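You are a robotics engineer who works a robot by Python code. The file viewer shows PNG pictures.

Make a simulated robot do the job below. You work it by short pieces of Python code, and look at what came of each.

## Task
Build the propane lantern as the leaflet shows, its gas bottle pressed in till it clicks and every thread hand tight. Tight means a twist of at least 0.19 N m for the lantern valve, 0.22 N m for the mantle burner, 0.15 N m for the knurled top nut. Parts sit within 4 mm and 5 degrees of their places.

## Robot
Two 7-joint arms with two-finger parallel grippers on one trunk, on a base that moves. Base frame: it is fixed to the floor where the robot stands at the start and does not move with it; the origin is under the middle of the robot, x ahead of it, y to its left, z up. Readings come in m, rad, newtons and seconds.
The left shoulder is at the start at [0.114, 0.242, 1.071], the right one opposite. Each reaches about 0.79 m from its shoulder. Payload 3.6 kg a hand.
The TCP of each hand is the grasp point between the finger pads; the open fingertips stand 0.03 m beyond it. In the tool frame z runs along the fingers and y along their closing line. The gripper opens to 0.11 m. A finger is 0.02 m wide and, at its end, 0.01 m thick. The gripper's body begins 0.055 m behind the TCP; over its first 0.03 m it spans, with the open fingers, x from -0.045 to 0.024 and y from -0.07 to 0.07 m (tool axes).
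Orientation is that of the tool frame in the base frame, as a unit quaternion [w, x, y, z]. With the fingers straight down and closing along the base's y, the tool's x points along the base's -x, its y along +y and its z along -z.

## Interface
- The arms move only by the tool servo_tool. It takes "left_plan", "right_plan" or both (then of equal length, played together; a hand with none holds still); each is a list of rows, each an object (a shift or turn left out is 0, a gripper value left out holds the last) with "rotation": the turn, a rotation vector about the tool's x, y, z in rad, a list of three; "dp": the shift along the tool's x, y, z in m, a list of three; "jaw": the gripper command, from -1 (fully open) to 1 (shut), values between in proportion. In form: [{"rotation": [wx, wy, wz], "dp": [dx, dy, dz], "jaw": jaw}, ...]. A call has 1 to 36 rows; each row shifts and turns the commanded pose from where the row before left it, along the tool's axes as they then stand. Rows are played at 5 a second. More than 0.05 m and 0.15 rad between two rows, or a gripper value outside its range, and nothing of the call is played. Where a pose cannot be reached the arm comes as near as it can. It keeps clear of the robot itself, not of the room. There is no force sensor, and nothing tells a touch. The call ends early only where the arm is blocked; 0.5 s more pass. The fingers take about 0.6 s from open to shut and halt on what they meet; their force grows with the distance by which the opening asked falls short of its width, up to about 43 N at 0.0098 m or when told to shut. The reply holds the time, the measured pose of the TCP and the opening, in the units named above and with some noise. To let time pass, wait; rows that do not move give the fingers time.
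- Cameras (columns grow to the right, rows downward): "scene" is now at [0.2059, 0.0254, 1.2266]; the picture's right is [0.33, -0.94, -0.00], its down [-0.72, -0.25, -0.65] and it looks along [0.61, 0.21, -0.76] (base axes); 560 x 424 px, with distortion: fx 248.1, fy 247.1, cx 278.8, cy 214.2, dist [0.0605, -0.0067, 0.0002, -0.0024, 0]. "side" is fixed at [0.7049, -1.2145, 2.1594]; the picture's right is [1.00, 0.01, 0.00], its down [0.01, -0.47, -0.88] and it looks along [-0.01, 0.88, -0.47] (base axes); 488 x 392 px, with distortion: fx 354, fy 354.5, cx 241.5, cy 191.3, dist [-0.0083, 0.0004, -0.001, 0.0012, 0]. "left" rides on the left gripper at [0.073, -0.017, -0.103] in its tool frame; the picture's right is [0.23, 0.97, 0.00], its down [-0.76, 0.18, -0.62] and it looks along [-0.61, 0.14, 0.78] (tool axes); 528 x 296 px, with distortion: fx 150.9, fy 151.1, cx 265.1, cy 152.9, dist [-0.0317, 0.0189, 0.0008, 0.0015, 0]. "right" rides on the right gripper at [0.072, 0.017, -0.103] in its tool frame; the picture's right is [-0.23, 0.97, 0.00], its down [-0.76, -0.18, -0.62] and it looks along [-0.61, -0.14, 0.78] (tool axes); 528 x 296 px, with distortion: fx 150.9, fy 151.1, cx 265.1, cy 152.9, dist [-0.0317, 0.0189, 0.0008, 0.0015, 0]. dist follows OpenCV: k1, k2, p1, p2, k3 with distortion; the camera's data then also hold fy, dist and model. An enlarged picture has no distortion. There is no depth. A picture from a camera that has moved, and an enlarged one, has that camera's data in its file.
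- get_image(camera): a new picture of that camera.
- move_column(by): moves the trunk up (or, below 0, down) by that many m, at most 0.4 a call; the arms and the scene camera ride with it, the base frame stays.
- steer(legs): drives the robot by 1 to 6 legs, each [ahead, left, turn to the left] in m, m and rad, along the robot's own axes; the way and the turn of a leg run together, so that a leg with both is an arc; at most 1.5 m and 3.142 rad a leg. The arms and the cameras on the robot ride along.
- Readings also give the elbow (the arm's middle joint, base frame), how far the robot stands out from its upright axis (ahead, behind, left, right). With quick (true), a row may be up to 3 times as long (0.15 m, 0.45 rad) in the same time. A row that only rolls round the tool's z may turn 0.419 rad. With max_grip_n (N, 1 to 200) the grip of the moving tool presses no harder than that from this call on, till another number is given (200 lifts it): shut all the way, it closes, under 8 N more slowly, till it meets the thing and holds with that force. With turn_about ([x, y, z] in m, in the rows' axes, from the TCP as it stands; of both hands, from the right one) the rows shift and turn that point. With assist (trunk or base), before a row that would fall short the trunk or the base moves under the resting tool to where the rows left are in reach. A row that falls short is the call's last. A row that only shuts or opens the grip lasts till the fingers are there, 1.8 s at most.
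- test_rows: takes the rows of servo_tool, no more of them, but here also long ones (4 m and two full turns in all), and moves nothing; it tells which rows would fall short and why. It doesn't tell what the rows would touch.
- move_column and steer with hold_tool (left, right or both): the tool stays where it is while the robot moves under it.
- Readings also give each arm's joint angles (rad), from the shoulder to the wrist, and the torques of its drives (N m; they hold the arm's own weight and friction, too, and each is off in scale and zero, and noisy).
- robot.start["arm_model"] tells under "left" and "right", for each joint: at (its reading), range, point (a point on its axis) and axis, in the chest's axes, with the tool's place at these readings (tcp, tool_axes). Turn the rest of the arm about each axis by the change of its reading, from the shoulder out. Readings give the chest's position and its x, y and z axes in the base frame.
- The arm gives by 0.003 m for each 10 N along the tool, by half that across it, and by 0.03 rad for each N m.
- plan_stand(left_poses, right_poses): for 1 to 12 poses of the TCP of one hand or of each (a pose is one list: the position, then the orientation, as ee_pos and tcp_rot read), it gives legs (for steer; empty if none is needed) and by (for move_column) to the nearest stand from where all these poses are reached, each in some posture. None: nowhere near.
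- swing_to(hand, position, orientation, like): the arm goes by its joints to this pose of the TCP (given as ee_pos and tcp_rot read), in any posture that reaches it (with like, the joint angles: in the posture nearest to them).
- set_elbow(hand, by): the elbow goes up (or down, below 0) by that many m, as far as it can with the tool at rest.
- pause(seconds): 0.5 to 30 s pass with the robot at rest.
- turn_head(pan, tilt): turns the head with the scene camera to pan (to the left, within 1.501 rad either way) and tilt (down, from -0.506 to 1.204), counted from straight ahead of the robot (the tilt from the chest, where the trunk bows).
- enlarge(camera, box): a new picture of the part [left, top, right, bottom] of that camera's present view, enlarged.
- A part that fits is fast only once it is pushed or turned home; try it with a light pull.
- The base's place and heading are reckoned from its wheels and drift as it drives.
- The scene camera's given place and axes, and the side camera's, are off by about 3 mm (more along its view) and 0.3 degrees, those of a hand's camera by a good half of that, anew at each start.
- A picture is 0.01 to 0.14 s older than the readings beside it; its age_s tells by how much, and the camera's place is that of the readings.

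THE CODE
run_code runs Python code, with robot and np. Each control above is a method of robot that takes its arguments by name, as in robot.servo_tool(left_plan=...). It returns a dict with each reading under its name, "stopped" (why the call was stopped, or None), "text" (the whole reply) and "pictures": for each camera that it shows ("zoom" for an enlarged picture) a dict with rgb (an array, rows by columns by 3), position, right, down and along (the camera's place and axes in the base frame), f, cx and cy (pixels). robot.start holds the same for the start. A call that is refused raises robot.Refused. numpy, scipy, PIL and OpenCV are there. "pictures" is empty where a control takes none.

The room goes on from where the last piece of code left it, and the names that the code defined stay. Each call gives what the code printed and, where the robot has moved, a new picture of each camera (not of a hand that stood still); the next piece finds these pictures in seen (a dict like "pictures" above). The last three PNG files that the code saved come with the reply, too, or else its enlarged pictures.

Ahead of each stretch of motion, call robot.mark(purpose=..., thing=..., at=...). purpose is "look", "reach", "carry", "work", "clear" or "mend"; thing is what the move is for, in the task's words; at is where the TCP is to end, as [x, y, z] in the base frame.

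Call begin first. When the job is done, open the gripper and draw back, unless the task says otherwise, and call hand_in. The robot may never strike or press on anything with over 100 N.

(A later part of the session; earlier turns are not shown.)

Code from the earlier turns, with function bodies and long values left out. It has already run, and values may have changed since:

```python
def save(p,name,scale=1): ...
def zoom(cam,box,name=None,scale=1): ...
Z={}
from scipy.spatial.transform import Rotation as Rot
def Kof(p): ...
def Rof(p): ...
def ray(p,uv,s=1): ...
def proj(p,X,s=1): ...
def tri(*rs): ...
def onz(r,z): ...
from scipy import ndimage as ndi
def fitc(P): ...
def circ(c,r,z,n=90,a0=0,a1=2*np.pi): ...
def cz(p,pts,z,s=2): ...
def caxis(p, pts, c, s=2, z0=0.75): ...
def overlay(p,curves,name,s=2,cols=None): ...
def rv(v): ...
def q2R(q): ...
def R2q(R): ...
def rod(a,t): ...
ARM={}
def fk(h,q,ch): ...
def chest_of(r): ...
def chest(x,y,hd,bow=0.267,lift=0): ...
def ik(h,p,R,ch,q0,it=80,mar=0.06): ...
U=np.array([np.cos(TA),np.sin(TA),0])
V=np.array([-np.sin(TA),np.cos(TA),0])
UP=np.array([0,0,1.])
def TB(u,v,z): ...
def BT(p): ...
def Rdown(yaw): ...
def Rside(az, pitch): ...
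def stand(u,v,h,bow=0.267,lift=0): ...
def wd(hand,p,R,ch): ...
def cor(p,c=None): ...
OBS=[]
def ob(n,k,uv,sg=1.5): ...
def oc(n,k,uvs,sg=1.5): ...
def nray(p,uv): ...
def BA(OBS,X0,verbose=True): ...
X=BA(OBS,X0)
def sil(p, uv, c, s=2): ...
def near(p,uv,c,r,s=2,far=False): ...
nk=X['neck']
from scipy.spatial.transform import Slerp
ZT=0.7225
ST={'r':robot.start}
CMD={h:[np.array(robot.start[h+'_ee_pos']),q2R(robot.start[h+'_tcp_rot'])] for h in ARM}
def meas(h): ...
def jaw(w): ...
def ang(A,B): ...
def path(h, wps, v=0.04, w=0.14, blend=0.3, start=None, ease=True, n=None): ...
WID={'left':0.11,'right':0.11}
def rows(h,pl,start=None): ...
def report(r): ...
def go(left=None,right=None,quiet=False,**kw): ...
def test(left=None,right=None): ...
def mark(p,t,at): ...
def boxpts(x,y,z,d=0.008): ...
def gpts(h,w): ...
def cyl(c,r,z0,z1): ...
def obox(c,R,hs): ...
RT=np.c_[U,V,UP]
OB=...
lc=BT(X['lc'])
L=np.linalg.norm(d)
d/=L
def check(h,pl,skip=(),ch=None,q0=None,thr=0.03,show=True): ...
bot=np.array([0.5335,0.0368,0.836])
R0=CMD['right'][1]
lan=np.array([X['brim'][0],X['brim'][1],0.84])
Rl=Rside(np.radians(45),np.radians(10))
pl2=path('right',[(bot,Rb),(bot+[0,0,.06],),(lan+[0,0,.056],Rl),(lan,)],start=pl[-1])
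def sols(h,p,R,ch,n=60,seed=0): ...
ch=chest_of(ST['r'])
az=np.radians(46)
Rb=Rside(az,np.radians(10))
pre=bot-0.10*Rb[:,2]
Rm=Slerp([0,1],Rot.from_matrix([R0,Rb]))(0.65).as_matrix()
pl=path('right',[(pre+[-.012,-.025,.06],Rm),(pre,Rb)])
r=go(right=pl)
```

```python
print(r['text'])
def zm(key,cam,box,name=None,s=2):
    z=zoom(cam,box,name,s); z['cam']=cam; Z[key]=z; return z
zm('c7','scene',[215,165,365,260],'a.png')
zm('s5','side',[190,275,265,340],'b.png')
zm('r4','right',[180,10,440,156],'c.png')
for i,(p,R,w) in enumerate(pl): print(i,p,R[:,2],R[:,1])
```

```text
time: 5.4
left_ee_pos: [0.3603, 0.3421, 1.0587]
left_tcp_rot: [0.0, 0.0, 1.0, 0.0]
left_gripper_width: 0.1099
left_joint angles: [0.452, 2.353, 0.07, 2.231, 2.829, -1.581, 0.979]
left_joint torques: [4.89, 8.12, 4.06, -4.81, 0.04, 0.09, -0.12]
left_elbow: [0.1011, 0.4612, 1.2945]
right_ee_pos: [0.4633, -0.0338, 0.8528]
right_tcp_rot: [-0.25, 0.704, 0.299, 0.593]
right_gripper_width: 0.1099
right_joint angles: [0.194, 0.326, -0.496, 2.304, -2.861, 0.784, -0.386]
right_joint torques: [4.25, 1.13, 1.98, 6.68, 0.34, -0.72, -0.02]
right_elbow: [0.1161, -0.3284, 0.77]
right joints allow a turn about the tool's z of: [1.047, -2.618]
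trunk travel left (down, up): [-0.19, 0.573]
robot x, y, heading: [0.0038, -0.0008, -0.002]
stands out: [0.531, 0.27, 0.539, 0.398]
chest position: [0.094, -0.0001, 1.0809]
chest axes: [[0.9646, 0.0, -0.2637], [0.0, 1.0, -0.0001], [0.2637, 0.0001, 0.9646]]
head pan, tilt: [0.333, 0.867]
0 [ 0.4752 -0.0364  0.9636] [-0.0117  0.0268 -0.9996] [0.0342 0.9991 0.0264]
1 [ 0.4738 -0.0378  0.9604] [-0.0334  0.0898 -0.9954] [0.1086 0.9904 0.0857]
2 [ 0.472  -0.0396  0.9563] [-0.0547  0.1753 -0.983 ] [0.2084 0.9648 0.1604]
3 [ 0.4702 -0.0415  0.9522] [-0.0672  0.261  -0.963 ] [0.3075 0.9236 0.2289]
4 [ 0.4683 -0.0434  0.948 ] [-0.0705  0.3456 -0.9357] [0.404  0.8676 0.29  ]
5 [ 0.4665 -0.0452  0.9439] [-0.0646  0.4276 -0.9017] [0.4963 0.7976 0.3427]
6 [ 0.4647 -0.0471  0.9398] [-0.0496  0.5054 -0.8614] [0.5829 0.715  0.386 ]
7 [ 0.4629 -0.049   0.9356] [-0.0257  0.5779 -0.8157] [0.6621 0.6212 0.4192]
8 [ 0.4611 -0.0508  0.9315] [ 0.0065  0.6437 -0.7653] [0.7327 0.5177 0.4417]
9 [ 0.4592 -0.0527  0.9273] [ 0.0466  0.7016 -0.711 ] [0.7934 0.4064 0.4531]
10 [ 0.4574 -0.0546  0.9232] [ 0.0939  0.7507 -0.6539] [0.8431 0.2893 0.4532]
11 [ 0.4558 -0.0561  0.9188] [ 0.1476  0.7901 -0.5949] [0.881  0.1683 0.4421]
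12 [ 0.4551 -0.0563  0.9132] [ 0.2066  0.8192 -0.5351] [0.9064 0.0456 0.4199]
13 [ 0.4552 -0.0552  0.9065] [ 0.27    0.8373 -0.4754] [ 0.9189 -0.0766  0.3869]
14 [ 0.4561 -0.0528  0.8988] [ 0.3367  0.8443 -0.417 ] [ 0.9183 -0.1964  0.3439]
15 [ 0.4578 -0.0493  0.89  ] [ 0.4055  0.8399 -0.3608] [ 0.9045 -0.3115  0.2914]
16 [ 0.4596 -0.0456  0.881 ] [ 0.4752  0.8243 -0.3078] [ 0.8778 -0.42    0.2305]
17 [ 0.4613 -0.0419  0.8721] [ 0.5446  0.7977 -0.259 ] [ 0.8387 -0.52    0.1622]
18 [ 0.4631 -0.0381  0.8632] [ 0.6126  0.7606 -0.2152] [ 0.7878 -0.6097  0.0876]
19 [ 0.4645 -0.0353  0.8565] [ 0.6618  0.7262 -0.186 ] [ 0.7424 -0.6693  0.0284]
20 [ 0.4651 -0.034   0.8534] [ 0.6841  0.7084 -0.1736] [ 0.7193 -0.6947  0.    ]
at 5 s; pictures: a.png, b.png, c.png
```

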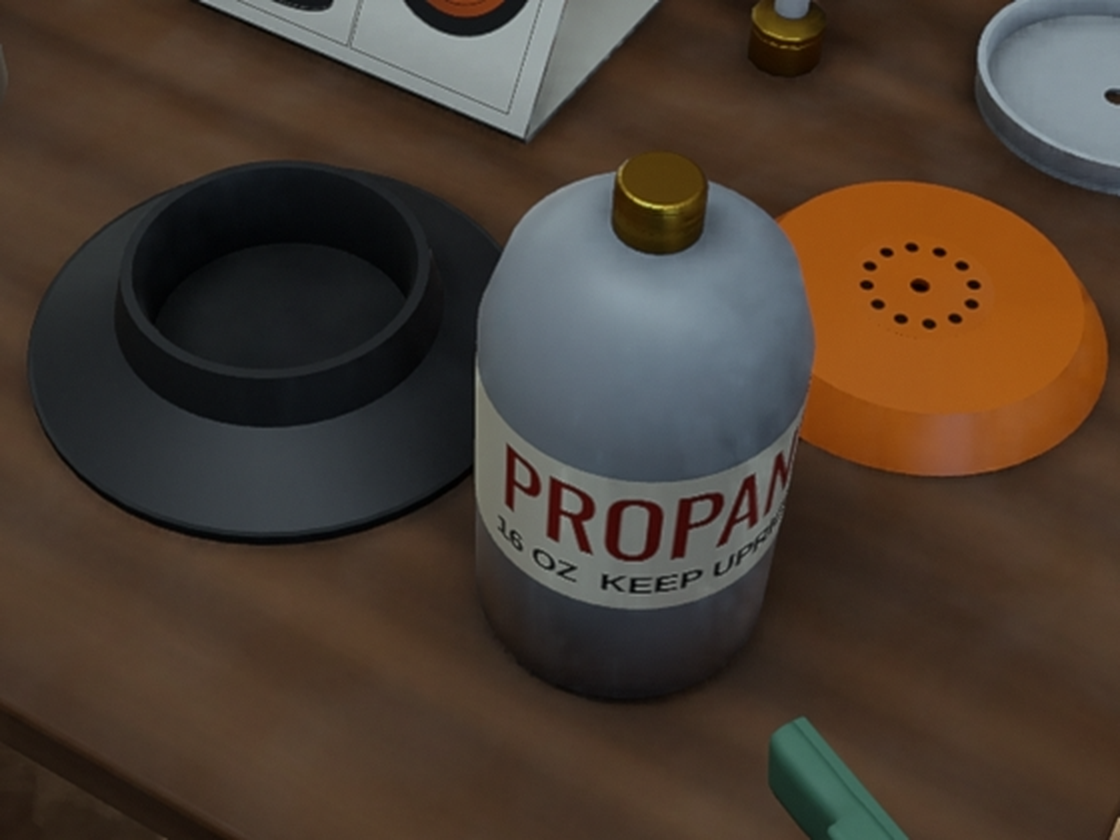

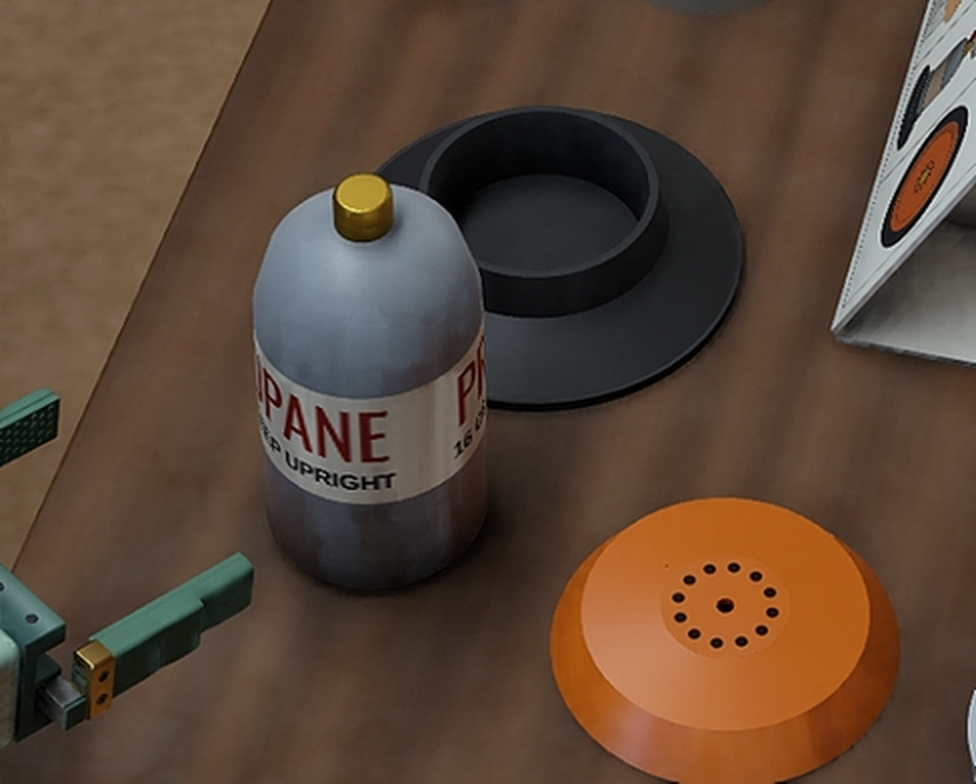

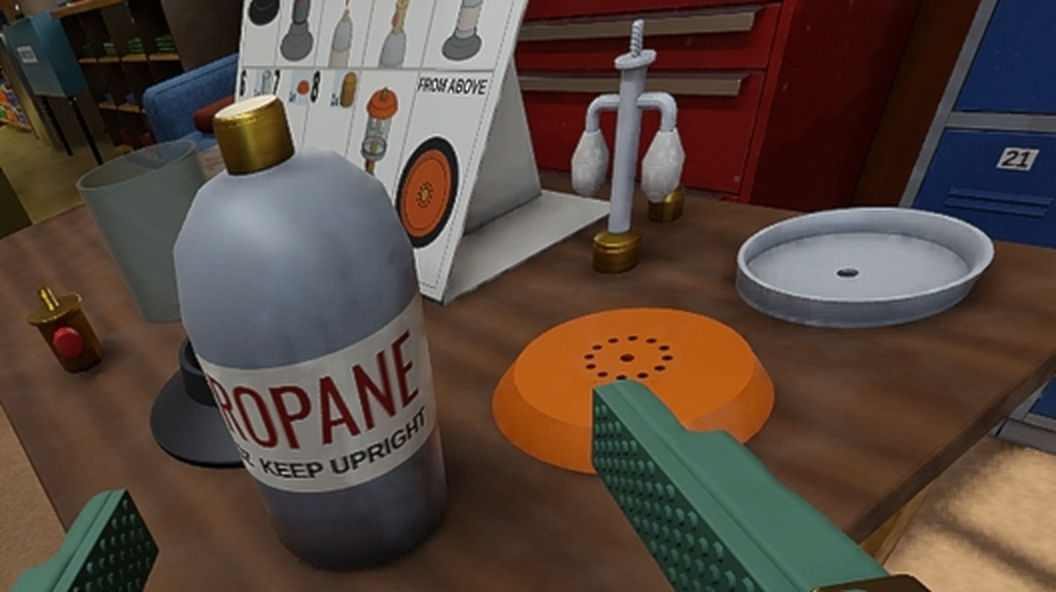

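```python
zm('c8','scene',[300,118,392,187],'a.png')
zm('r5','right',[215,22,290,64],'b.png')
zm('r6','right',[305,8,435,110],'c.png')
```

```text
at 5 s; pictures: a.png, b.png, c.png
```

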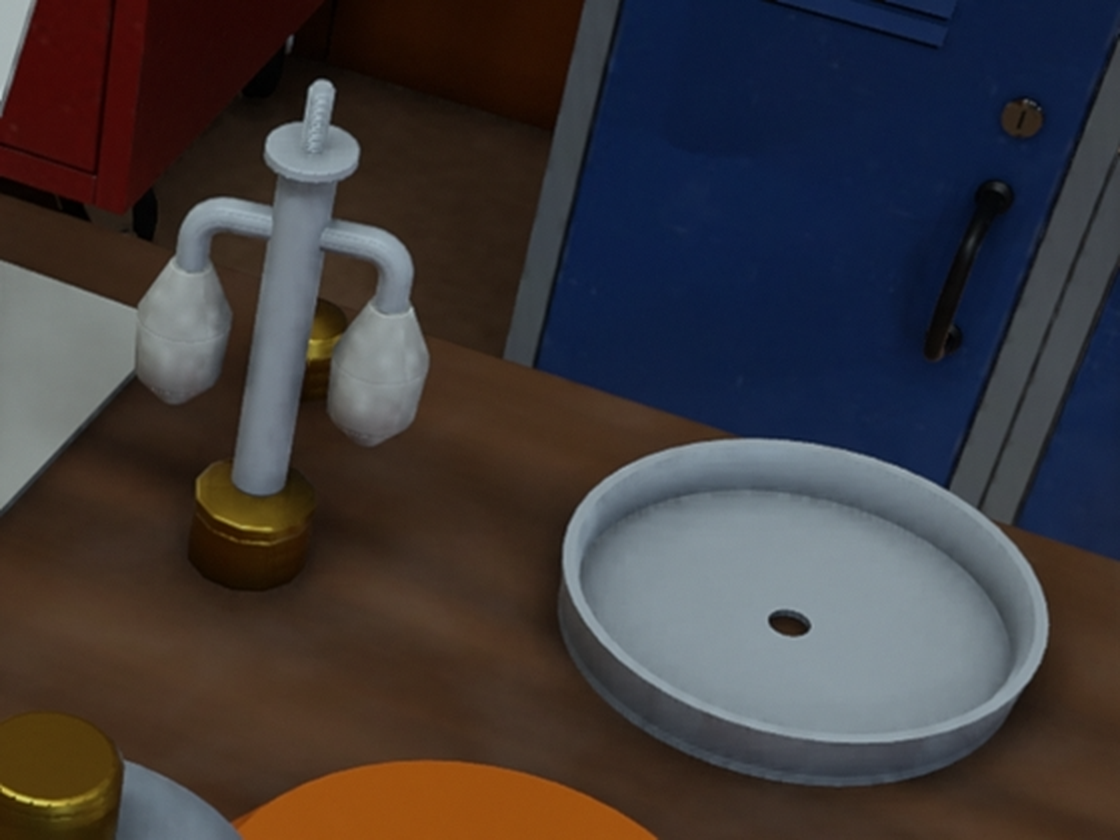

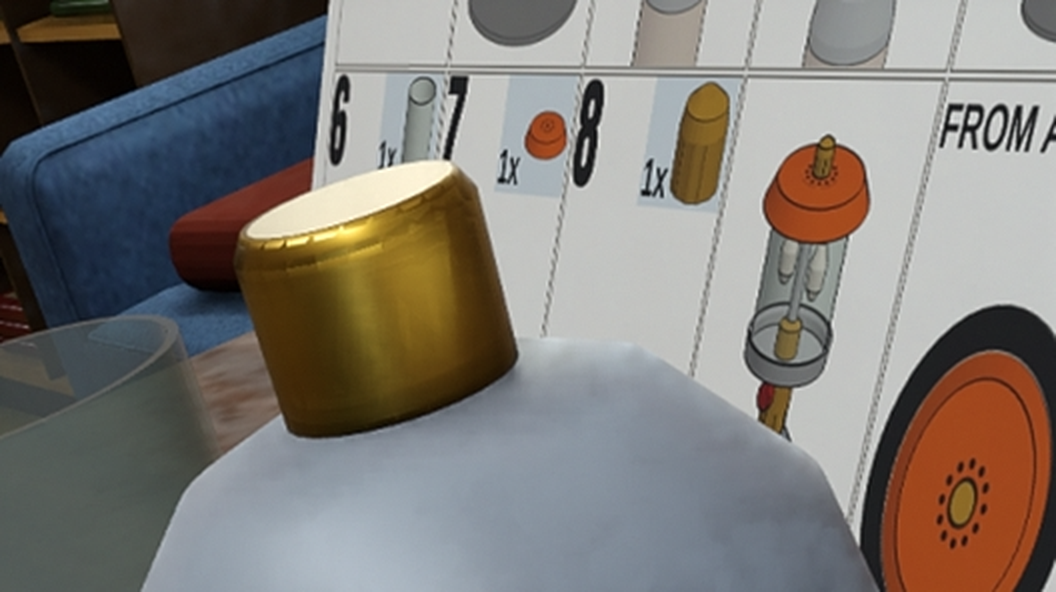

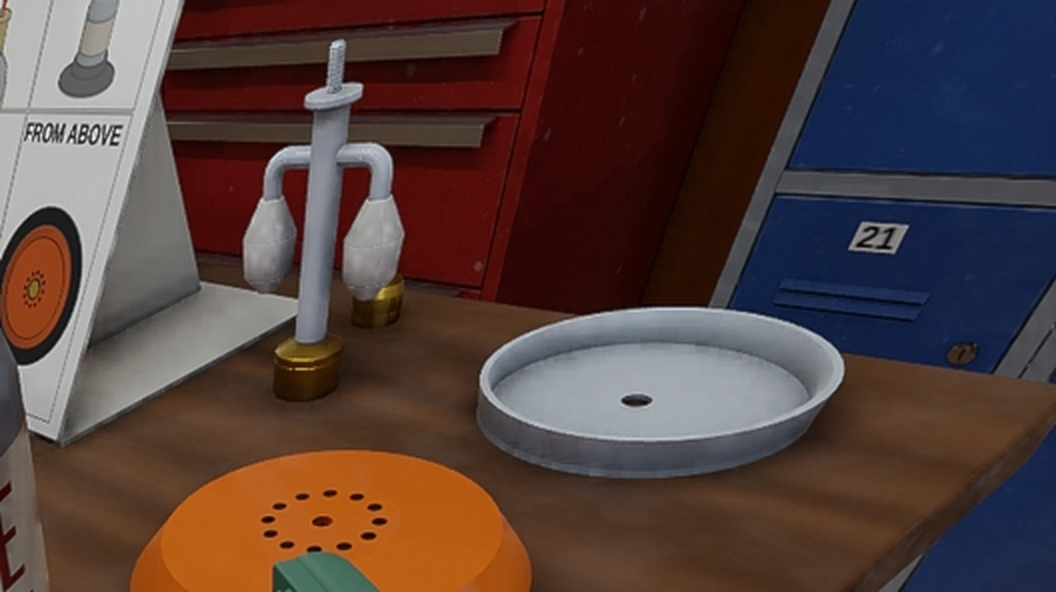

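```python
ob('neck2','c7',(661,177));ob('neck2','s5',(362,191));ob('neck2','r5',(349,199),3)
ob('ch','c7',(920,286),1);ob('ch','s5',(725,605),1);ob('ch','r6',(322,521),1)
ob('bt','c8',(322,85));ob('bt','r6',(338,41))
ob('bf','c8',(312,149));ob('bf','r6',(334,94))
ob('th','c8',(789,623));ob('th','r6',(636,400),1);ob('th','s2',(707,559),1)
oc('trim','c8',[(562,560),(1048,625),(760,438),(870,744),(660,697)])
oc('trim','r6',[(480,380),(845,370),(690,307),(630,441)])
oc('trim','s2',[(545,527),(874,548),(700,404),(712,676)])
ob('vt','r4',(44,290),2)
ob('lc','r6',(61,446),3)
X['neck2']=np.array([.565,.09,.902]);X['th']=np.array([.871,-.028,.726]);X['trim']=np.array([.871,-.028,.74,.061])
X=BA(OBS,X)
nk=X['neck2']
print([sil(Z['c7'],q,nk) for q in [(476,400),(476,560),(815,350),(770,580)]],[sil(Z['s5'],q,nk) for q in [(253,310),(266,500),(485,300),(490,490)]],[sil(Z['r4'],q,nk) for q in [(175,270),(262,510),(415,260),(446,470)]])
```

```text
rms 0.42527598436656056 max 2.2357576380988213
scene [ 0.0012  0.0003 -0.0034 -0.0015  0.0015 -0.0017] [0.0012 0.0011 0.0018 0.0016 0.0017 0.0016]
side [-0.0004  0.0003  0.0011 -0.0026 -0.0034  0.0004] [0.0019 0.0019 0.0034 0.001  0.0013 0.0019]
left [ 0.0005  0.0013 -0.0005 -0.0008  0.0007 -0.    ] [0.0011 0.0009 0.0016 0.0017 0.0018 0.0016]
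right [-0.001   0.0003  0.0029 -0.0007 -0.0018  0.0001] [0.0008 0.0006 0.0017 0.0015 0.0016 0.0016]
lc [0.7622 0.1943 0.7236] [0.002  0.0013 0.0021]
vt [0.5765 0.4559 0.7863] [0.0016 0.0018 0.002 ]
knob [0.5629 0.4244 0.7537] [0.0017 0.0021 0.0024]
bt [0.8556 0.1077 0.8566] [0.0018 0.0008 0.0014]
bf [0.8559 0.1075 0.8404] [0.0018 0.0008 0.0015]
neck [0.535  0.0371 0.9015] [0.0012 0.0007 0.0014]
ch [0.7129 0.0265 0.743 ] [0.0015 0.0006 0.0015]
tc [ 0.3884 -0.0399  0.7159] [0.0016 0.0014 0.0031]
brim [0.6281 0.2449 0.7626 0.0548] [0.0014 0.001  0.0016 0.0002]
vf [0.5772 0.4565 0.7712 0.024 ] [0.0016 0.0018 0.002  0.0002]
grim [0.705  0.4623 0.8336 0.0536] [0.0017 0.0018 0.0018 0.0003]
neck2 [0.5628 0.0963 0.9029] [0.0012 0.0008 0.0013]
th [ 0.8713 -0.0312  0.7238] [0.0018 0.0007 0.0016]
trim [ 0.8714 -0.0312  0.7363  0.0607] [0.0017 0.0007 0.0015 0.0003]
[array([-0.0479,  0.8148]), array([-0.0478,  0.735 ]), array([0.0476, 0.8503]), array([0.0485, 0.7419])] [array([-0.0478,  0.8431]), array([-0.0474,  0.7324]), array([0.0491, 0.8396]), array([0.0489, 0.7284])] [array([-0.0427,  0.8649]), array([-0.05  ,  0.7476]), array([0.0475, 0.8431]), array([0.0482, 0.738 ])]
at 5 s; pictures: none, as the robot has not moved
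```

```python
OB['bottle']=cyl(nk,.048,ZT,.885); OB['neck']=cyl(nk,.012,ZT,.903)
def ikn(h,p,R,ch,q0,steps=30,wts=None):
    # IK with null-space ascent on distance from the joint limits
    m=ARM[h]; q,e=ik(h,p,R,ch,q0,mar=0.0); lo,hi=m['rg'].T
    for k in range(steps):
        pp,RR,P,A=fk(h,q,ch); J=np.r_[np.cross(A,pp-P).T,A.T]; n=np.linalg.svd(J)[2][-1]
        g=(np.exp(-(q-lo)/.15)-np.exp(-(hi-q)/.15))@n
        if abs(g)<1e-3: break
        q,e=ik(h,p,R,ch,q+n*np.clip(g*.3,-.08,.08),mar=0.0)
    return q,e
ch=chest_of(ST['r']); qn=np.array(ST['r']['right_joint angles'])
bot=np.array([0.5632,0.096,0.836]); lan=np.array([X['brim'][0],X['brim'][1],0.84])
for pit in [0,10,20]:
  for a in [45,55,65,75,85]:
    o=[]
    for p in [bot,lan+[0,0,.055],lan]:
        q,e=ikn('right',p,Rside(np.radians(a),np.radians(pit)),ch,qn); o.append('%s e%.3f'%(np.round(q[[1,3,4,5]],2),e))
    print(pit,a,*o)
```

```text
0 45 [-0.15  1.68 -2.61  0.47] e0.000 [-0.4   1.04 -2.86  0.22] e0.011 [-0.4   0.88 -2.86  0.03] e0.006
0 55 [ 0.13  1.63 -2.33  0.32] e0.000 [-0.28  1.01 -2.46  0.17] e0.000 [-0.24  0.82 -1.88 -0.17] e0.000
0 65 [ 0.27  1.55 -1.49  0.23] e0.000 [-0.23  0.9  -1.17  0.24] e0.000 [-0.3   0.68 -0.79  0.38] e0.000
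0 75 [ 0.22  1.44 -1.33  0.58] e0.000 [-0.27  0.7  -0.96  0.57] e0.000 [-0.4   0.27 -0.18  0.78] e0.000
0 85 [ 0.18  1.28 -1.26  0.87] e0.000 [-0.4   0.24 -0.51  0.99] e0.035 [-0.35  0.45 -1.25  0.94] e0.046
10 45 [-0.39  1.74 -2.86  0.87] e0.004 [-0.4   1.05 -2.86  0.47] e0.022 [-0.4   0.94 -2.86  0.31] e0.014
10 55 [ 0.05  1.7  -2.65  0.68] e0.000 [-0.26  1.07 -2.75  0.44] e0.000 [-0.28  0.92 -2.57  0.27] e0.000
10 65 [ 0.21  1.62 -2.2   0.58] e0.000 [-0.19  0.97 -1.94  0.34] e0.000 [-0.24  0.8  -1.44  0.28] e0.000
10 75 [ 0.24  1.51 -1.75  0.64] e0.000 [-0.24  0.79 -1.38  0.56] e0.000 [-0.31  0.56 -1.08  0.59] e0.000
10 85 [ 0.22  1.36 -1.5   0.85] e0.000 [-0.36  0.39 -1.06  0.9 ] e0.000 [-0.4   0.07 -1.37  1.04] e0.013
20 45 [ 0.17  1.73 -2.86  0.77] e0.035 [-0.26  1.06 -2.86  0.53] e0.012 [-0.24  0.92 -2.86  0.44] e0.023
20 55 [ 0.15  1.74 -2.83  0.86] e0.000 [-0.18  1.06 -2.69  0.53] e0.000 [-0.23  0.95 -2.69  0.44] e0.000
20 65 [ 0.2   1.66 -2.45  0.82] e0.000 [-0.2   0.97 -2.17  0.54] e0.000 [-0.24  0.84 -1.98  0.43] e0.000
20 75 [ 0.22  1.55 -2.09  0.85] e0.000 [-0.24  0.8  -1.7   0.66] e0.000 [-0.3   0.62 -1.47  0.62] e0.000
20 85 [ 0.22  1.42 -1.79  0.94] e0.000 [-0.35  0.44 -1.31  0.91] e0.000 [-0.4   0.28 -0.68  0.85] e0.007
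at 5 s; pictures: none, as the robot has not moved
```

```python
Rb=Rside(np.radians(67),np.radians(12)); hd=np.array([np.cos(np.radians(67)),np.sin(np.radians(67)),0])
gb=bot-0.008*hd; pre=gb-0.085*Rb[:,2]
pl=path('right',[(pre,Rb)],v=0.02,w=0.08)
check('right',pl); test(right=pl+path('right',[(gb,),(gb+[0,0,.06],),(lan-0.008*hd+[0,0,.056],),(lan-0.008*hd,)],start=pl[-1]))
mark('reach','gas bottle',gb)
r=go(right=pl)
zm('r7','right',[150,0,400,140],'a.png')
```

```text
right 7 rows; ik err 0.0001 q end [ 0.67  0.39 -0.66  1.91 -2.16  0.8  -0.77] elbow [ 0.2496 -0.3451  0.8097] 
  near: {}
19 rows: every row is in reach
left pos [0.3603 0.342  1.0587] err mm [-1.4  1.4  1.8] rot err [0. 0. 0.] w 0.1099 
   q [0.452, 2.353, 0.07, 2.231, 2.829, -1.581, 0.979] tau [4.81, 7.75, 4.05, -4.86, 0.06, 0.1, -0.12] elbow [0.1011, 0.4612, 1.2945]
right pos [0.5257 0.0124 0.8536] err mm [-1.9  0.3 -0.1] rot err [ 0.007 -0.001  0.002] w 0.1099 
   q [0.679, 0.429, -0.707, 1.916, -2.138, 0.745, -0.738] tau [10.04, 0.97, 4.86, 6.08, 0.47, -0.49, 0.07] elbow [0.2496, -0.3526, 0.8131]
t 7.3 stopped None chest [0.0941, -0.0002, 1.0809] base [0.0038, -0.0008, -0.002]
at 7 s; pictures: scene, right, side, a.png
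```

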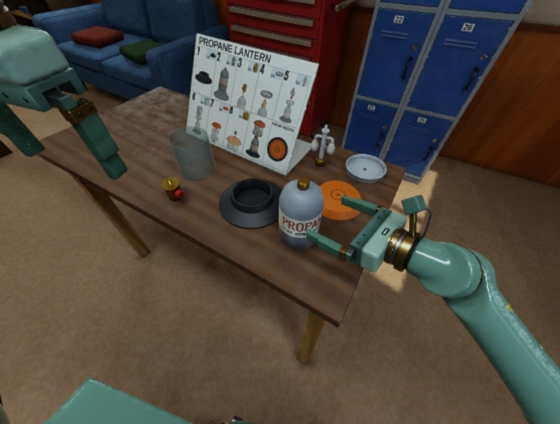

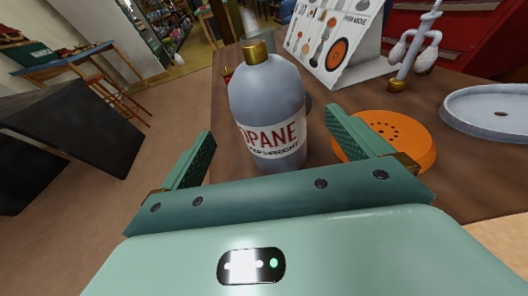

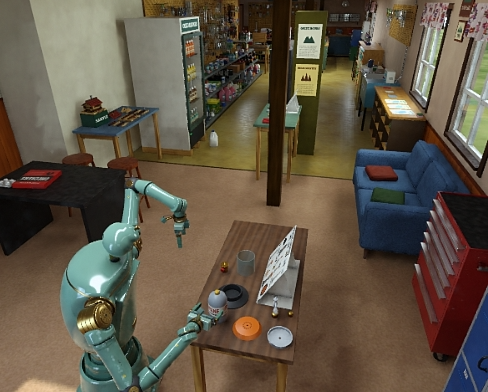

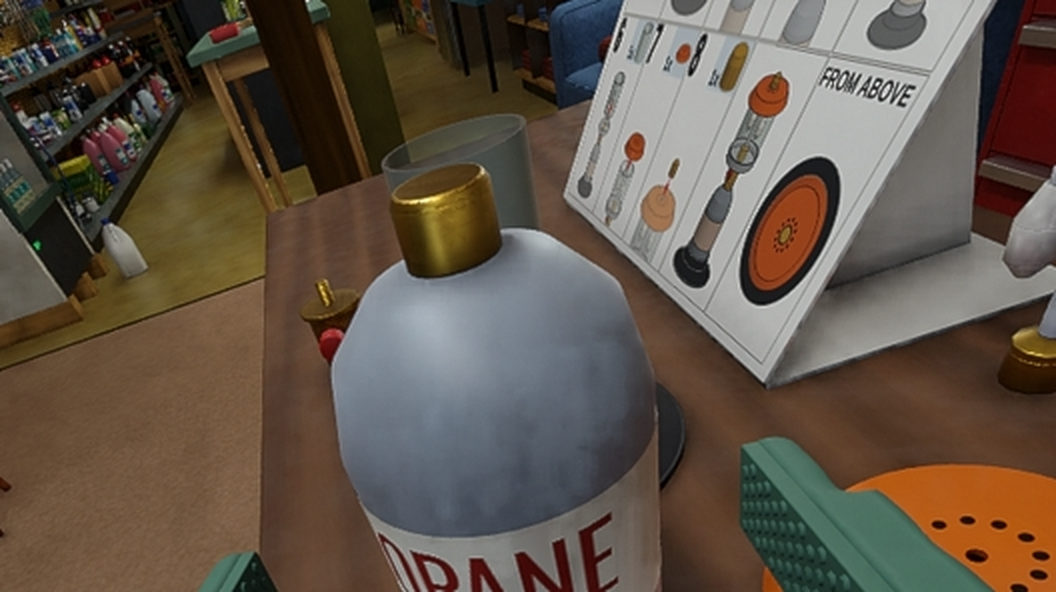

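```python
def sync(h): p,R=meas(h); CMD[h]=[p,R]
sync('right');sync('left')
print(proj(cor(Z['r7']),[X['neck2'],X['vt'],X['ch']],2))
p,R=meas('right')
Xn=onz(ray(cor(Z['r7']),(438,184),2),X['neck2'][2]); print(Xn, R.T@(Xn-p), R.T@(X['neck2']-p))
print([sil(Z['r7'],q,nk) for q in [(338,420),(384,585),(657,420),(661,560)]])
```

```text
[[439.0174 179.278 ]
 [321.3341 282.5532]
 [979.3075 555.8747]]
[0.5613 0.0931 0.9029] [0.0661 0.0013 0.0765] [0.0668 0.0015 0.0799]
[array([-0.0443,  0.8597]), array([-0.0535,  0.8013]), array([0.0471, 0.8339]), array([0.0472, 0.7769])]
at 7 s; pictures: none, as the robot has not moved
```

```python
pl=path('right',[(gb,Rb)],v=0.025)
pl+= [(gb,Rb,0.11),(gb,Rb,0.0)]
r=go(right=pl)
zm('r8','right',[170,0,340,96],'a.png')
zm('c9','scene',[215,165,365,260],'b.png')
```

```text
left pos [0.3602 0.3421 1.0587] err mm [-0.1  0.1  0. ] rot err [0. 0. 0.] w 0.1099 
   q [0.452, 2.353, 0.07, 2.231, 2.829, -1.581, 0.979] tau [4.69, 8.19, 4.07, -4.87, 0.04, 0.09, -0.12] elbow [0.1011, 0.4612, 1.2945]
right pos [0.5593 0.0886 0.8351] err mm [-0.8 -0.  -0.9] rot err [-0.001 -0.001  0.001] w 0.0954 
   q [0.792, 0.201, -0.799, 1.641, -2.197, 0.693, -0.766] tau [11.23, -1.86, 3.92, 5.23, 0.2, -0.34, 0.04] elbow [0.2851, -0.2811, 0.8127]
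t 9.9 stopped None chest [0.094, -0.0, 1.0809] base [0.0038, -0.0008, -0.002]
at 10 s; pictures: scene, right, side, a.png, b.png
```

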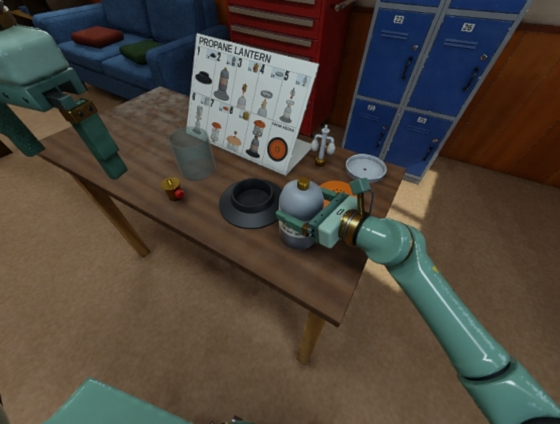

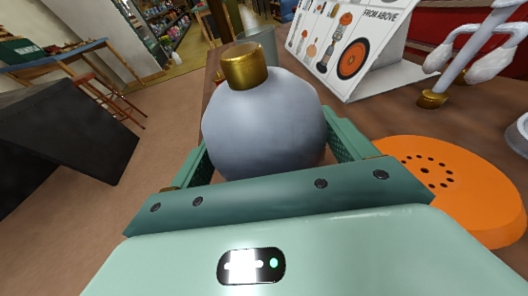

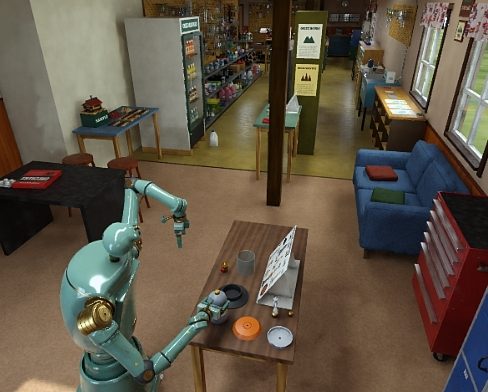

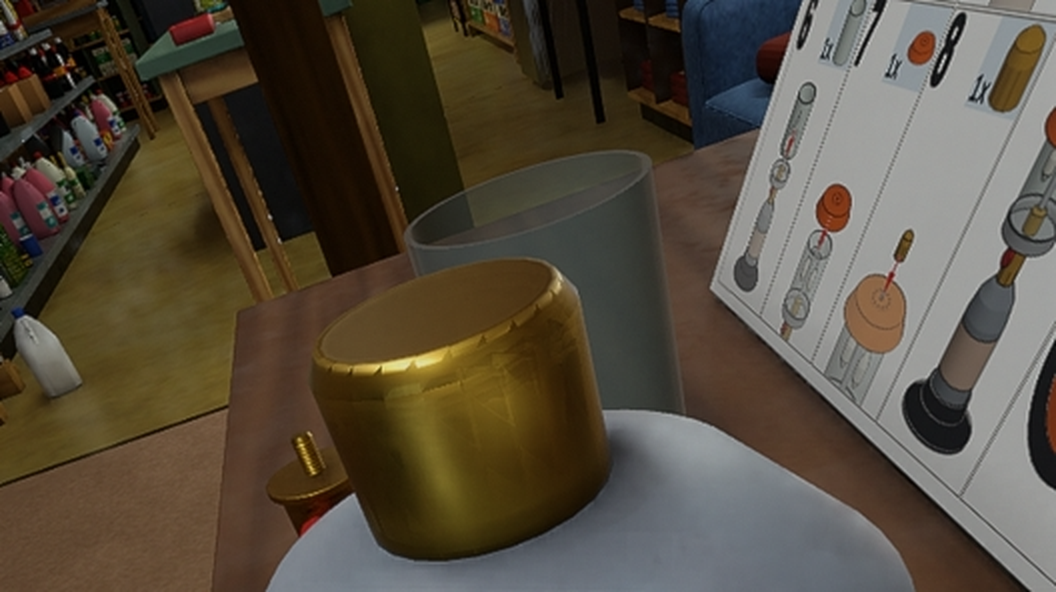

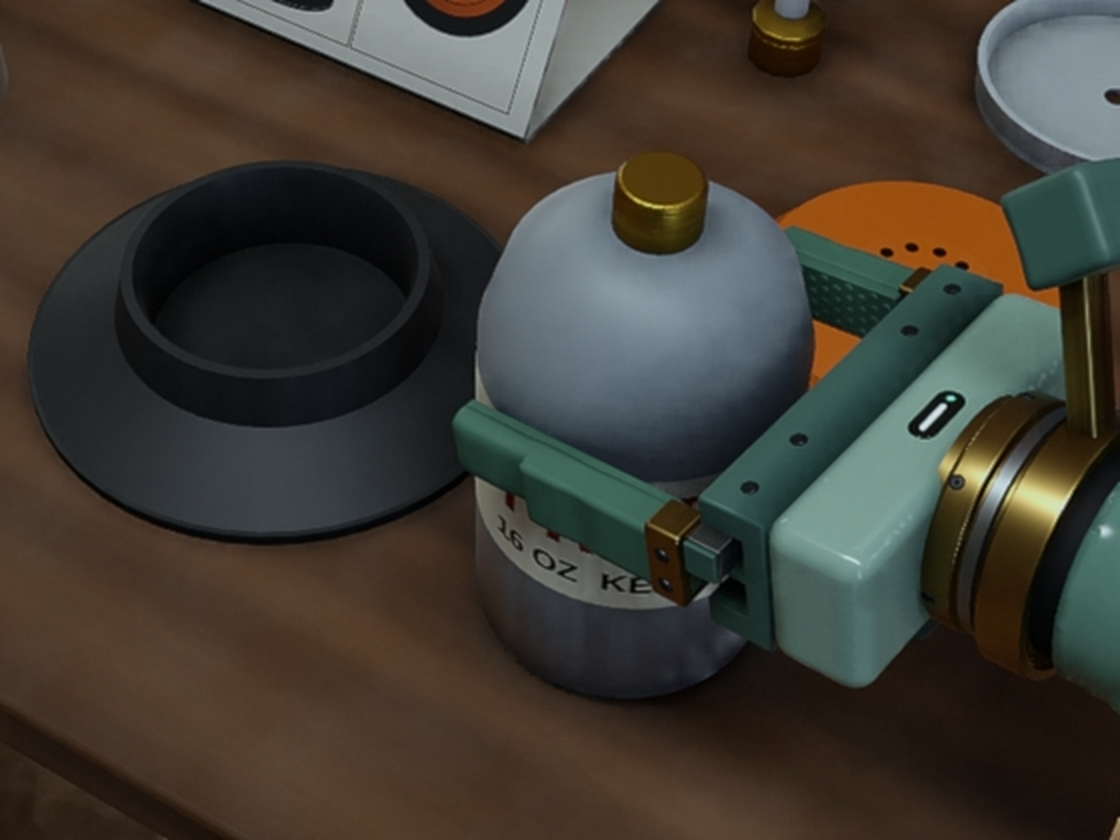

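```python
dl=np.r_[X['brim'][:2]-np.array([0.5631,0.0961]),0]
g0=CMD['right'][0].copy()
pl=path('right',[(g0+[0,0,.058]+0.1*dl,),(g0+dl*0.9+[0,0,.06],),(g0+dl+[0,0,.052],)],v=0.03)
check('right',pl,skip=['bottle','neck'])
mark('carry','gas bottle',g0+dl+[0,0,.004])
r=go(right=pl)
zm('c10','scene',[205,125,305,235],'a.png')
zm('s6','side',[205,250,260,312],'b.png')
zm('l4','left',[170,100,280,175],'c.png')
```

```text
right 9 rows; ik err 0.0002 q end [ 1.13 -0.27 -0.81  0.99 -2.15  0.61 -0.85] elbow [ 0.3503 -0.1384  0.8958] 
  near: {}
left pos [0.3623 0.3416 1.0579] err mm [ 2.  -0.4 -0.8] rot err [0. 0. 0.] w 0.1099 
   q [0.45, 2.353, 0.07, 2.229, 2.829, -1.583, 0.979] tau [4.68, 7.9, 4.08, -4.79, 0.01, 0.12, -0.12] elbow [0.1011, 0.4612, 1.2945]
right pos [0.6263 0.2379 0.8871] err mm [ 1.2  0.5 -0.9] rot err [-0.005  0.003 -0.002] w 0.0954 
   q [1.117, -0.272, -0.799, 0.995, -2.182, 0.616, -0.84] tau [19.19, -8.29, 4.98, 10.31, 1.05, -1.37, 0.0] elbow [0.3487, -0.1378, 0.8914]
t 12.7 stopped None chest [0.0962, 0.0012, 1.0806] base [0.0038, -0.0008, -0.002]
at 13 s; pictures: scene, right, side, a.png, b.png, c.png
```

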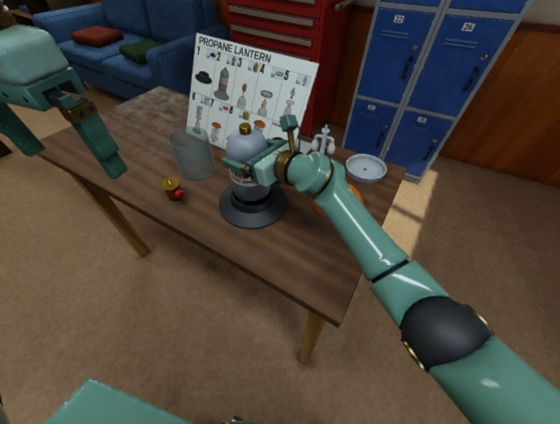

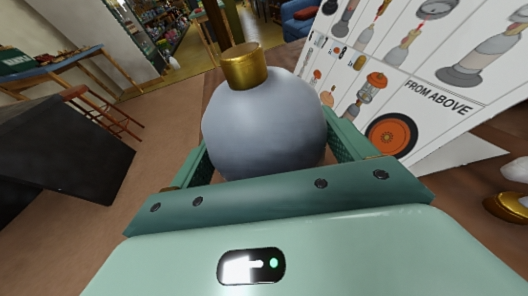

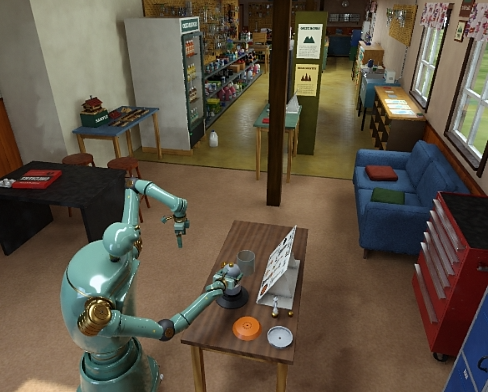

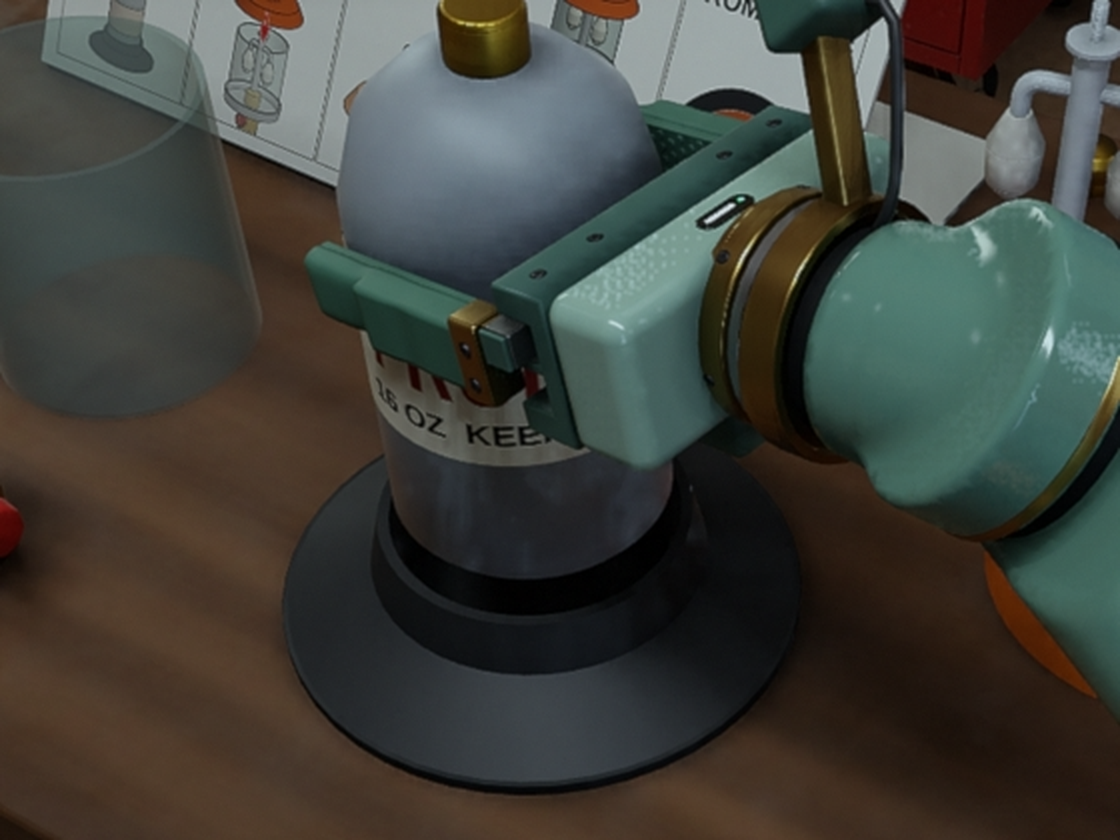

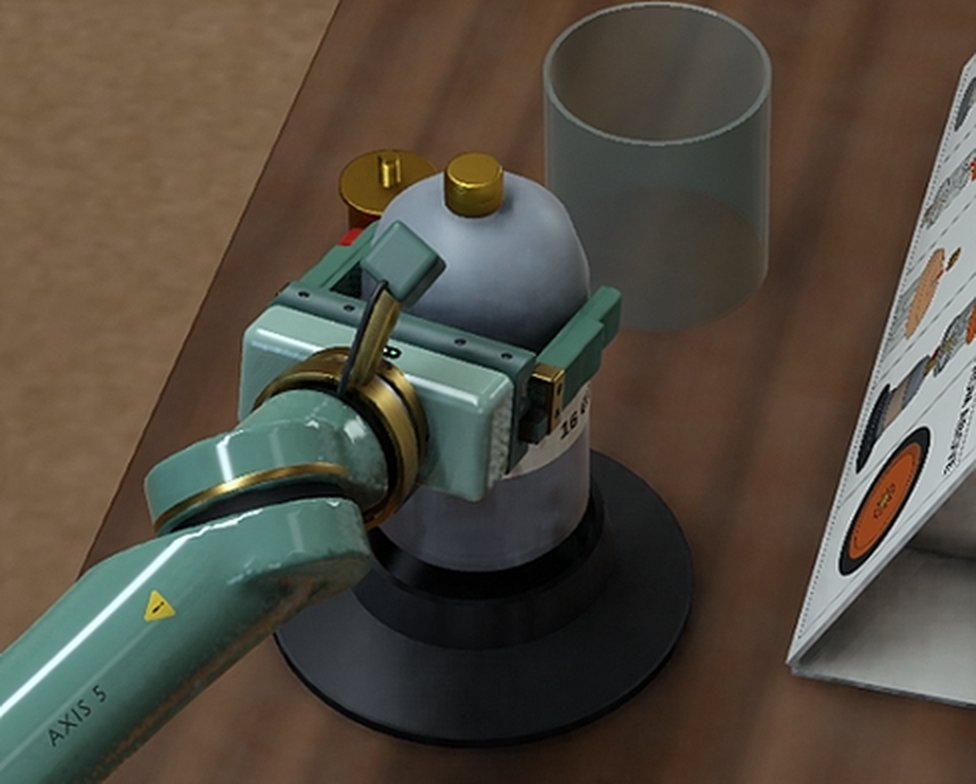

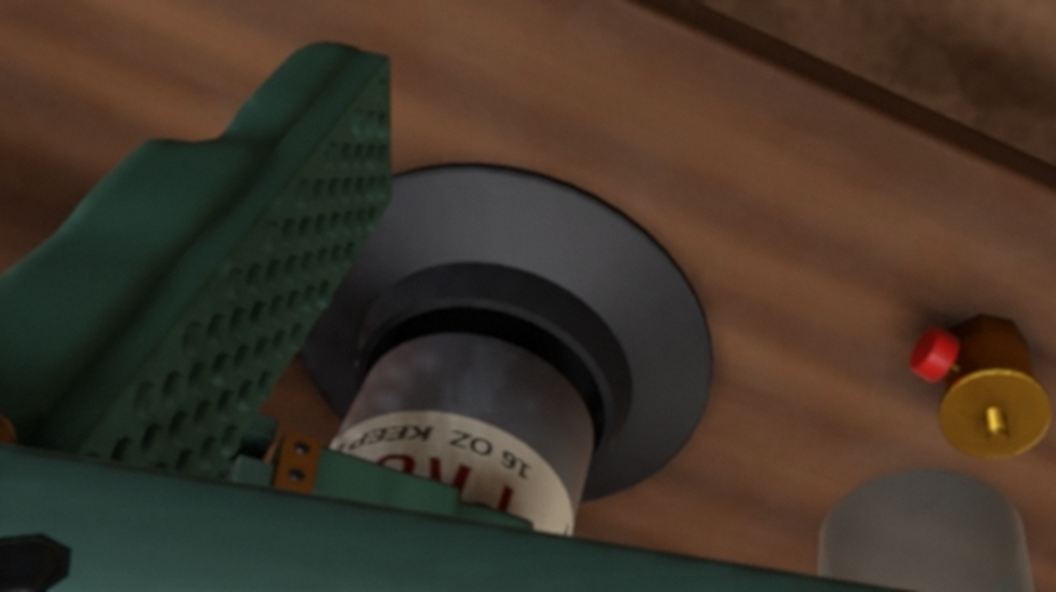

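```python
B=X['brim']
print('scene',[sil(Z['c10'],q,B) for q in [(393,490),(385,445),(673,480),(338,200),(441,50),(529,45)]],'rim',[sil(Z['c10'],q,B) for q in [(283,605),(801,575)]])
print('side',[sil(Z['s6'],q,B) for q in [(590,480),(590,420),(444,190),(503,190)]],'rim',[sil(Z['s6'],q,B) for q in [(693,595)]])
print('left',[sil(Z['l4'],q,B) for q in [(368,378),(345,418),(594,440),(582,500)]],'rim',[sil(Z['l4'],q,B) for q in [(712,360)]])
overlay(cor(Z['c10']),[circ(B,.0548,B[2]),circ(B,.048,.7775)],'a.png')
overlay(cor(Z['s6']),[circ(B,.0548,B[2]),circ(B,.048,.7775)],'b.png')
def wrench(h,r=None):
    r=r or ST['r']; q=np.array(r[h+'_joint angles']); pp,RR,P,A=fk(h,q,chest_of(r)); return np.r_[np.cross(A,pp-P).T,A.T]
tau0=np.array(ST['r']['right_joint torques'])
```

```text
scene [array([-0.047 ,  0.7821]), array([-0.0468,  0.8025]), array([0.0482, 0.7738]), array([-0.0469,  0.8984]), array([-0.0118,  0.9411]), array([0.0124, 0.9405])] rim [array([-0.0915,  0.7456]), array([0.0933, 0.7335])]
side [array([0.0484, 0.7822]), array([0.0485, 0.8164]), array([-0.0119,  0.9433]), array([0.0126, 0.9425])] rim [array([0.0935, 0.7175])]
left [array([0.0469, 0.7788]), array([0.0475, 0.8052]), array([-0.0478,  0.7679]), array([-0.0493,  0.8061])] rim [array([-0.0925,  0.7051])]
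at 13 s; pictures: a.png, b.png
```

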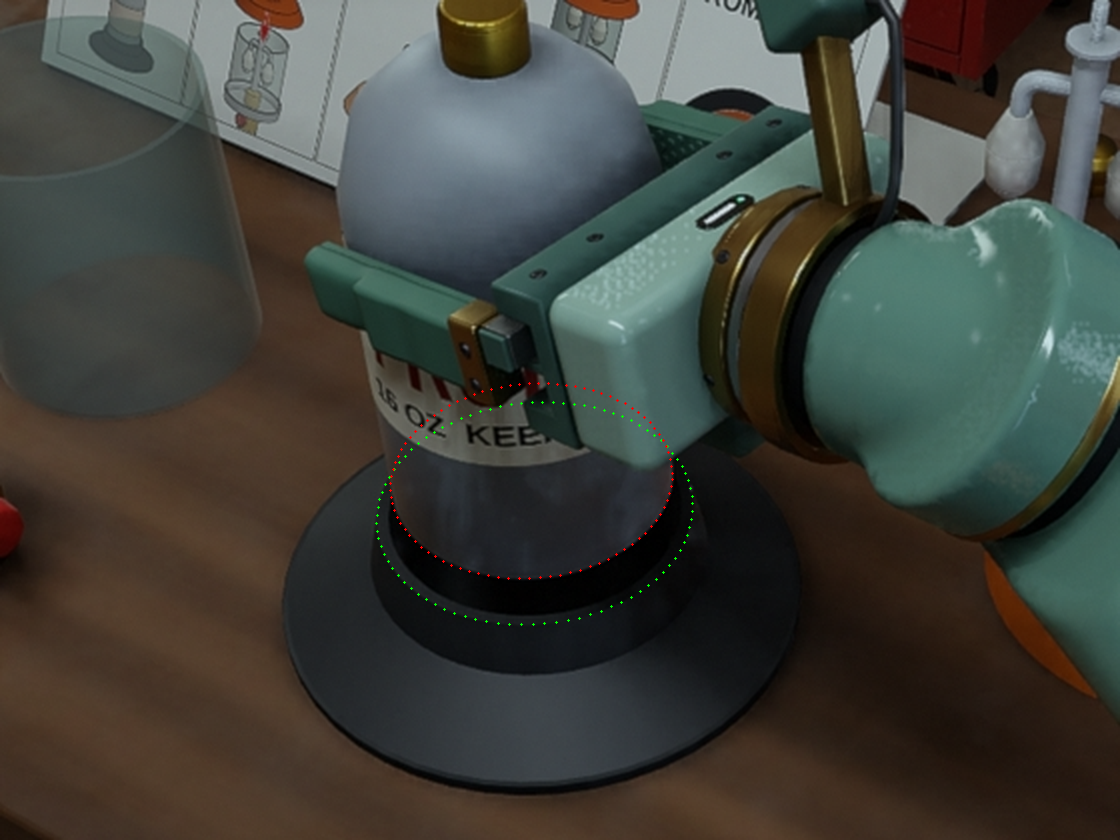

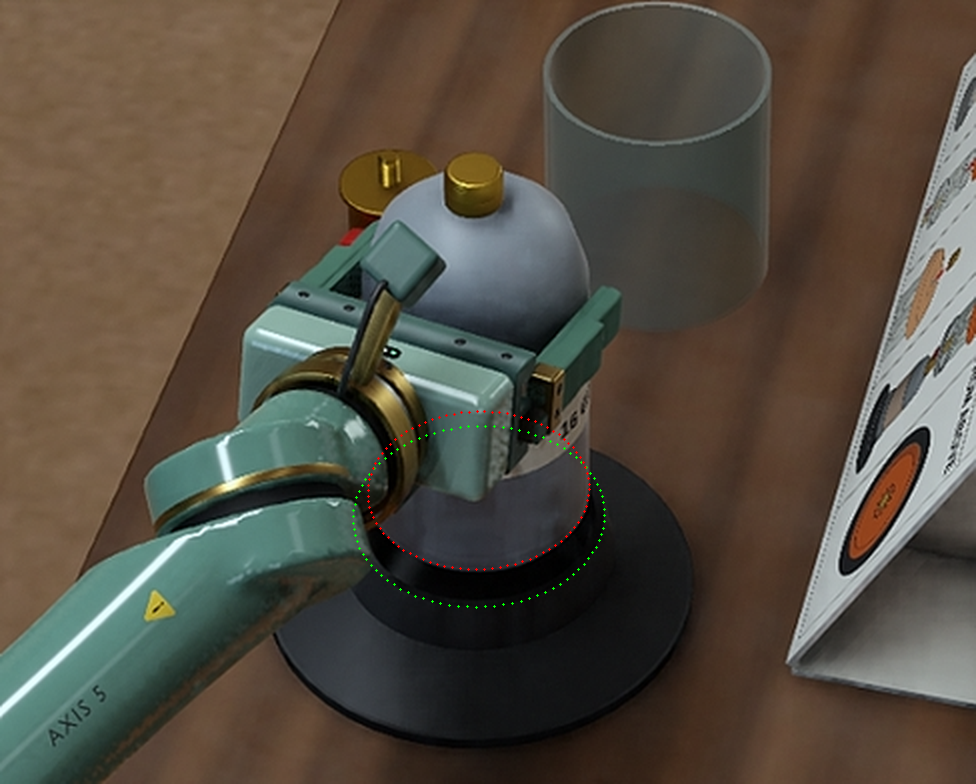

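```python
def dF(h,r0,r1=None):
    r1=r1 or ST['r']; J=wrench(h,r1); dt=np.array(r1[h+'_joint torques'])-np.array(r0[h+'_joint torques'])
    W=np.array([1,1,1,1,3,3,5.]); return np.linalg.lstsq(J[:3].T*W[:,None],dt*W,rcond=None)[0]
def line(h,d,n,w=None,R=None):
    p,R0=CMD[h]; R=R0 if R is None else R; S=Slerp([0,1],Rot.from_matrix([R0,R]))
    return [(p+np.array(d)*(i+1)/n,S((i+1)/n).as_matrix(),WID[h] if w is None else w) for i in range(n)]
def st(h,r0=None):
    p,R=meas(h); print('cmd z %.4f'%CMD[h][0][2],'pos',p,'err',np.round((p-CMD[h][0])*1e3,1),'rot',np.round(Rot.from_matrix(R@CMD[h][1].T).as_rotvec(),3),'w',ST['r'][h+'_gripper_width'],'F',np.round(dF(h,r0),1) if r0 else '',ST['r'][h+'_joint torques'],ST['r']['stopped'])
rh=ST['r']
mark('work','gas bottle',CMD['right'][0]-[0,0,.048])
go(right=path('right',[(CMD['right'][0]-[0,0,.043],)],v=0.009),quiet=True); st('right',rh)
```

```text
cmd z 0.8450 pos [0.6253 0.2373 0.8434] err [ 0.2 -0.1 -1.6] rot [-0.005  0.004 -0.003] w 0.0954 F [-2.8  0.1  0. ] [18.26, -9.34, 4.34, 10.89, 1.15, -1.04, -0.03] None
at 15 s; pictures: scene, right, side
```

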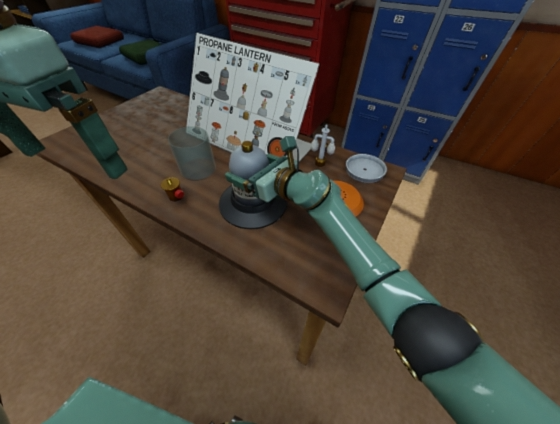

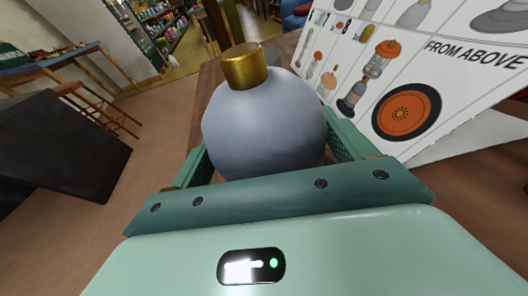

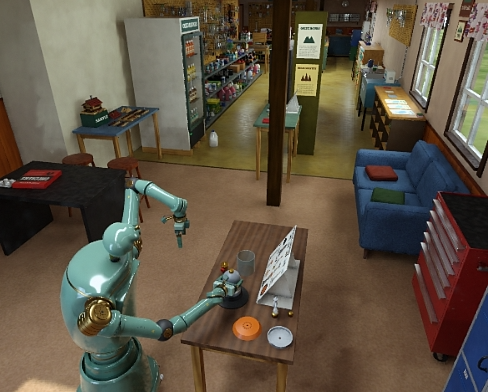

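```python
rh=ST['r']
for i in range(6):
    go(right=line('right',[0,0,-.002],1),quiet=True); st('right',rh)
    if dF('right',rh)[2]<-30 or (meas('right')[0]-CMD['right'][0])[2]>0.004: break
zm('c11','scene',[205,135,305,235],'a.png')
```

```text
cmd z 0.8430 pos [0.6259 0.2376 0.8424] err [ 0.8  0.2 -0.6] rot [-0.004  0.002 -0.002] w 0.0954 F [ 0.5  0.2 -0.1] [18.49, -9.29, 4.46, 10.57, 1.16, -1.03, 0.06] None
cmd z 0.8410 pos [0.6249 0.2378 0.8411] err [-0.2  0.4  0.1] rot [-0.002 -0.    -0.002] w 0.0954 F [-1.  -2.5 -3.2] [16.95, -7.35, 4.04, 8.64, 0.95, -0.62, -0.02] None
cmd z 0.8390 pos [0.6246 0.2377 0.8409] err [-0.5  0.3  1.9] rot [-0.002 -0.004 -0.003] w 0.0954 F [ -0.1   0.8 -10. ] [13.57, -6.55, 2.46, 6.21, 0.57, -0.15, 0.04] None
cmd z 0.8370 pos [0.624  0.2374 0.8391] err [-1.1 -0.   2.1] rot [-0.004 -0.001 -0.003] w 0.0954 F [ -2.9  -3.5 -12.7] [11.76, -4.04, 1.26, 4.99, 0.32, 0.19, 0.03] None
cmd z 0.8350 pos [0.624  0.2375 0.8391] err [-1.1  0.1  4.1] rot [-0.001 -0.003 -0.002] w 0.0954 F [ -0.5   1.9 -18.2] [9.58, -4.49, 0.68, 2.74, -0.01, 0.59, 0.0] None
at 17 s; pictures: scene, right, side, a.png
```

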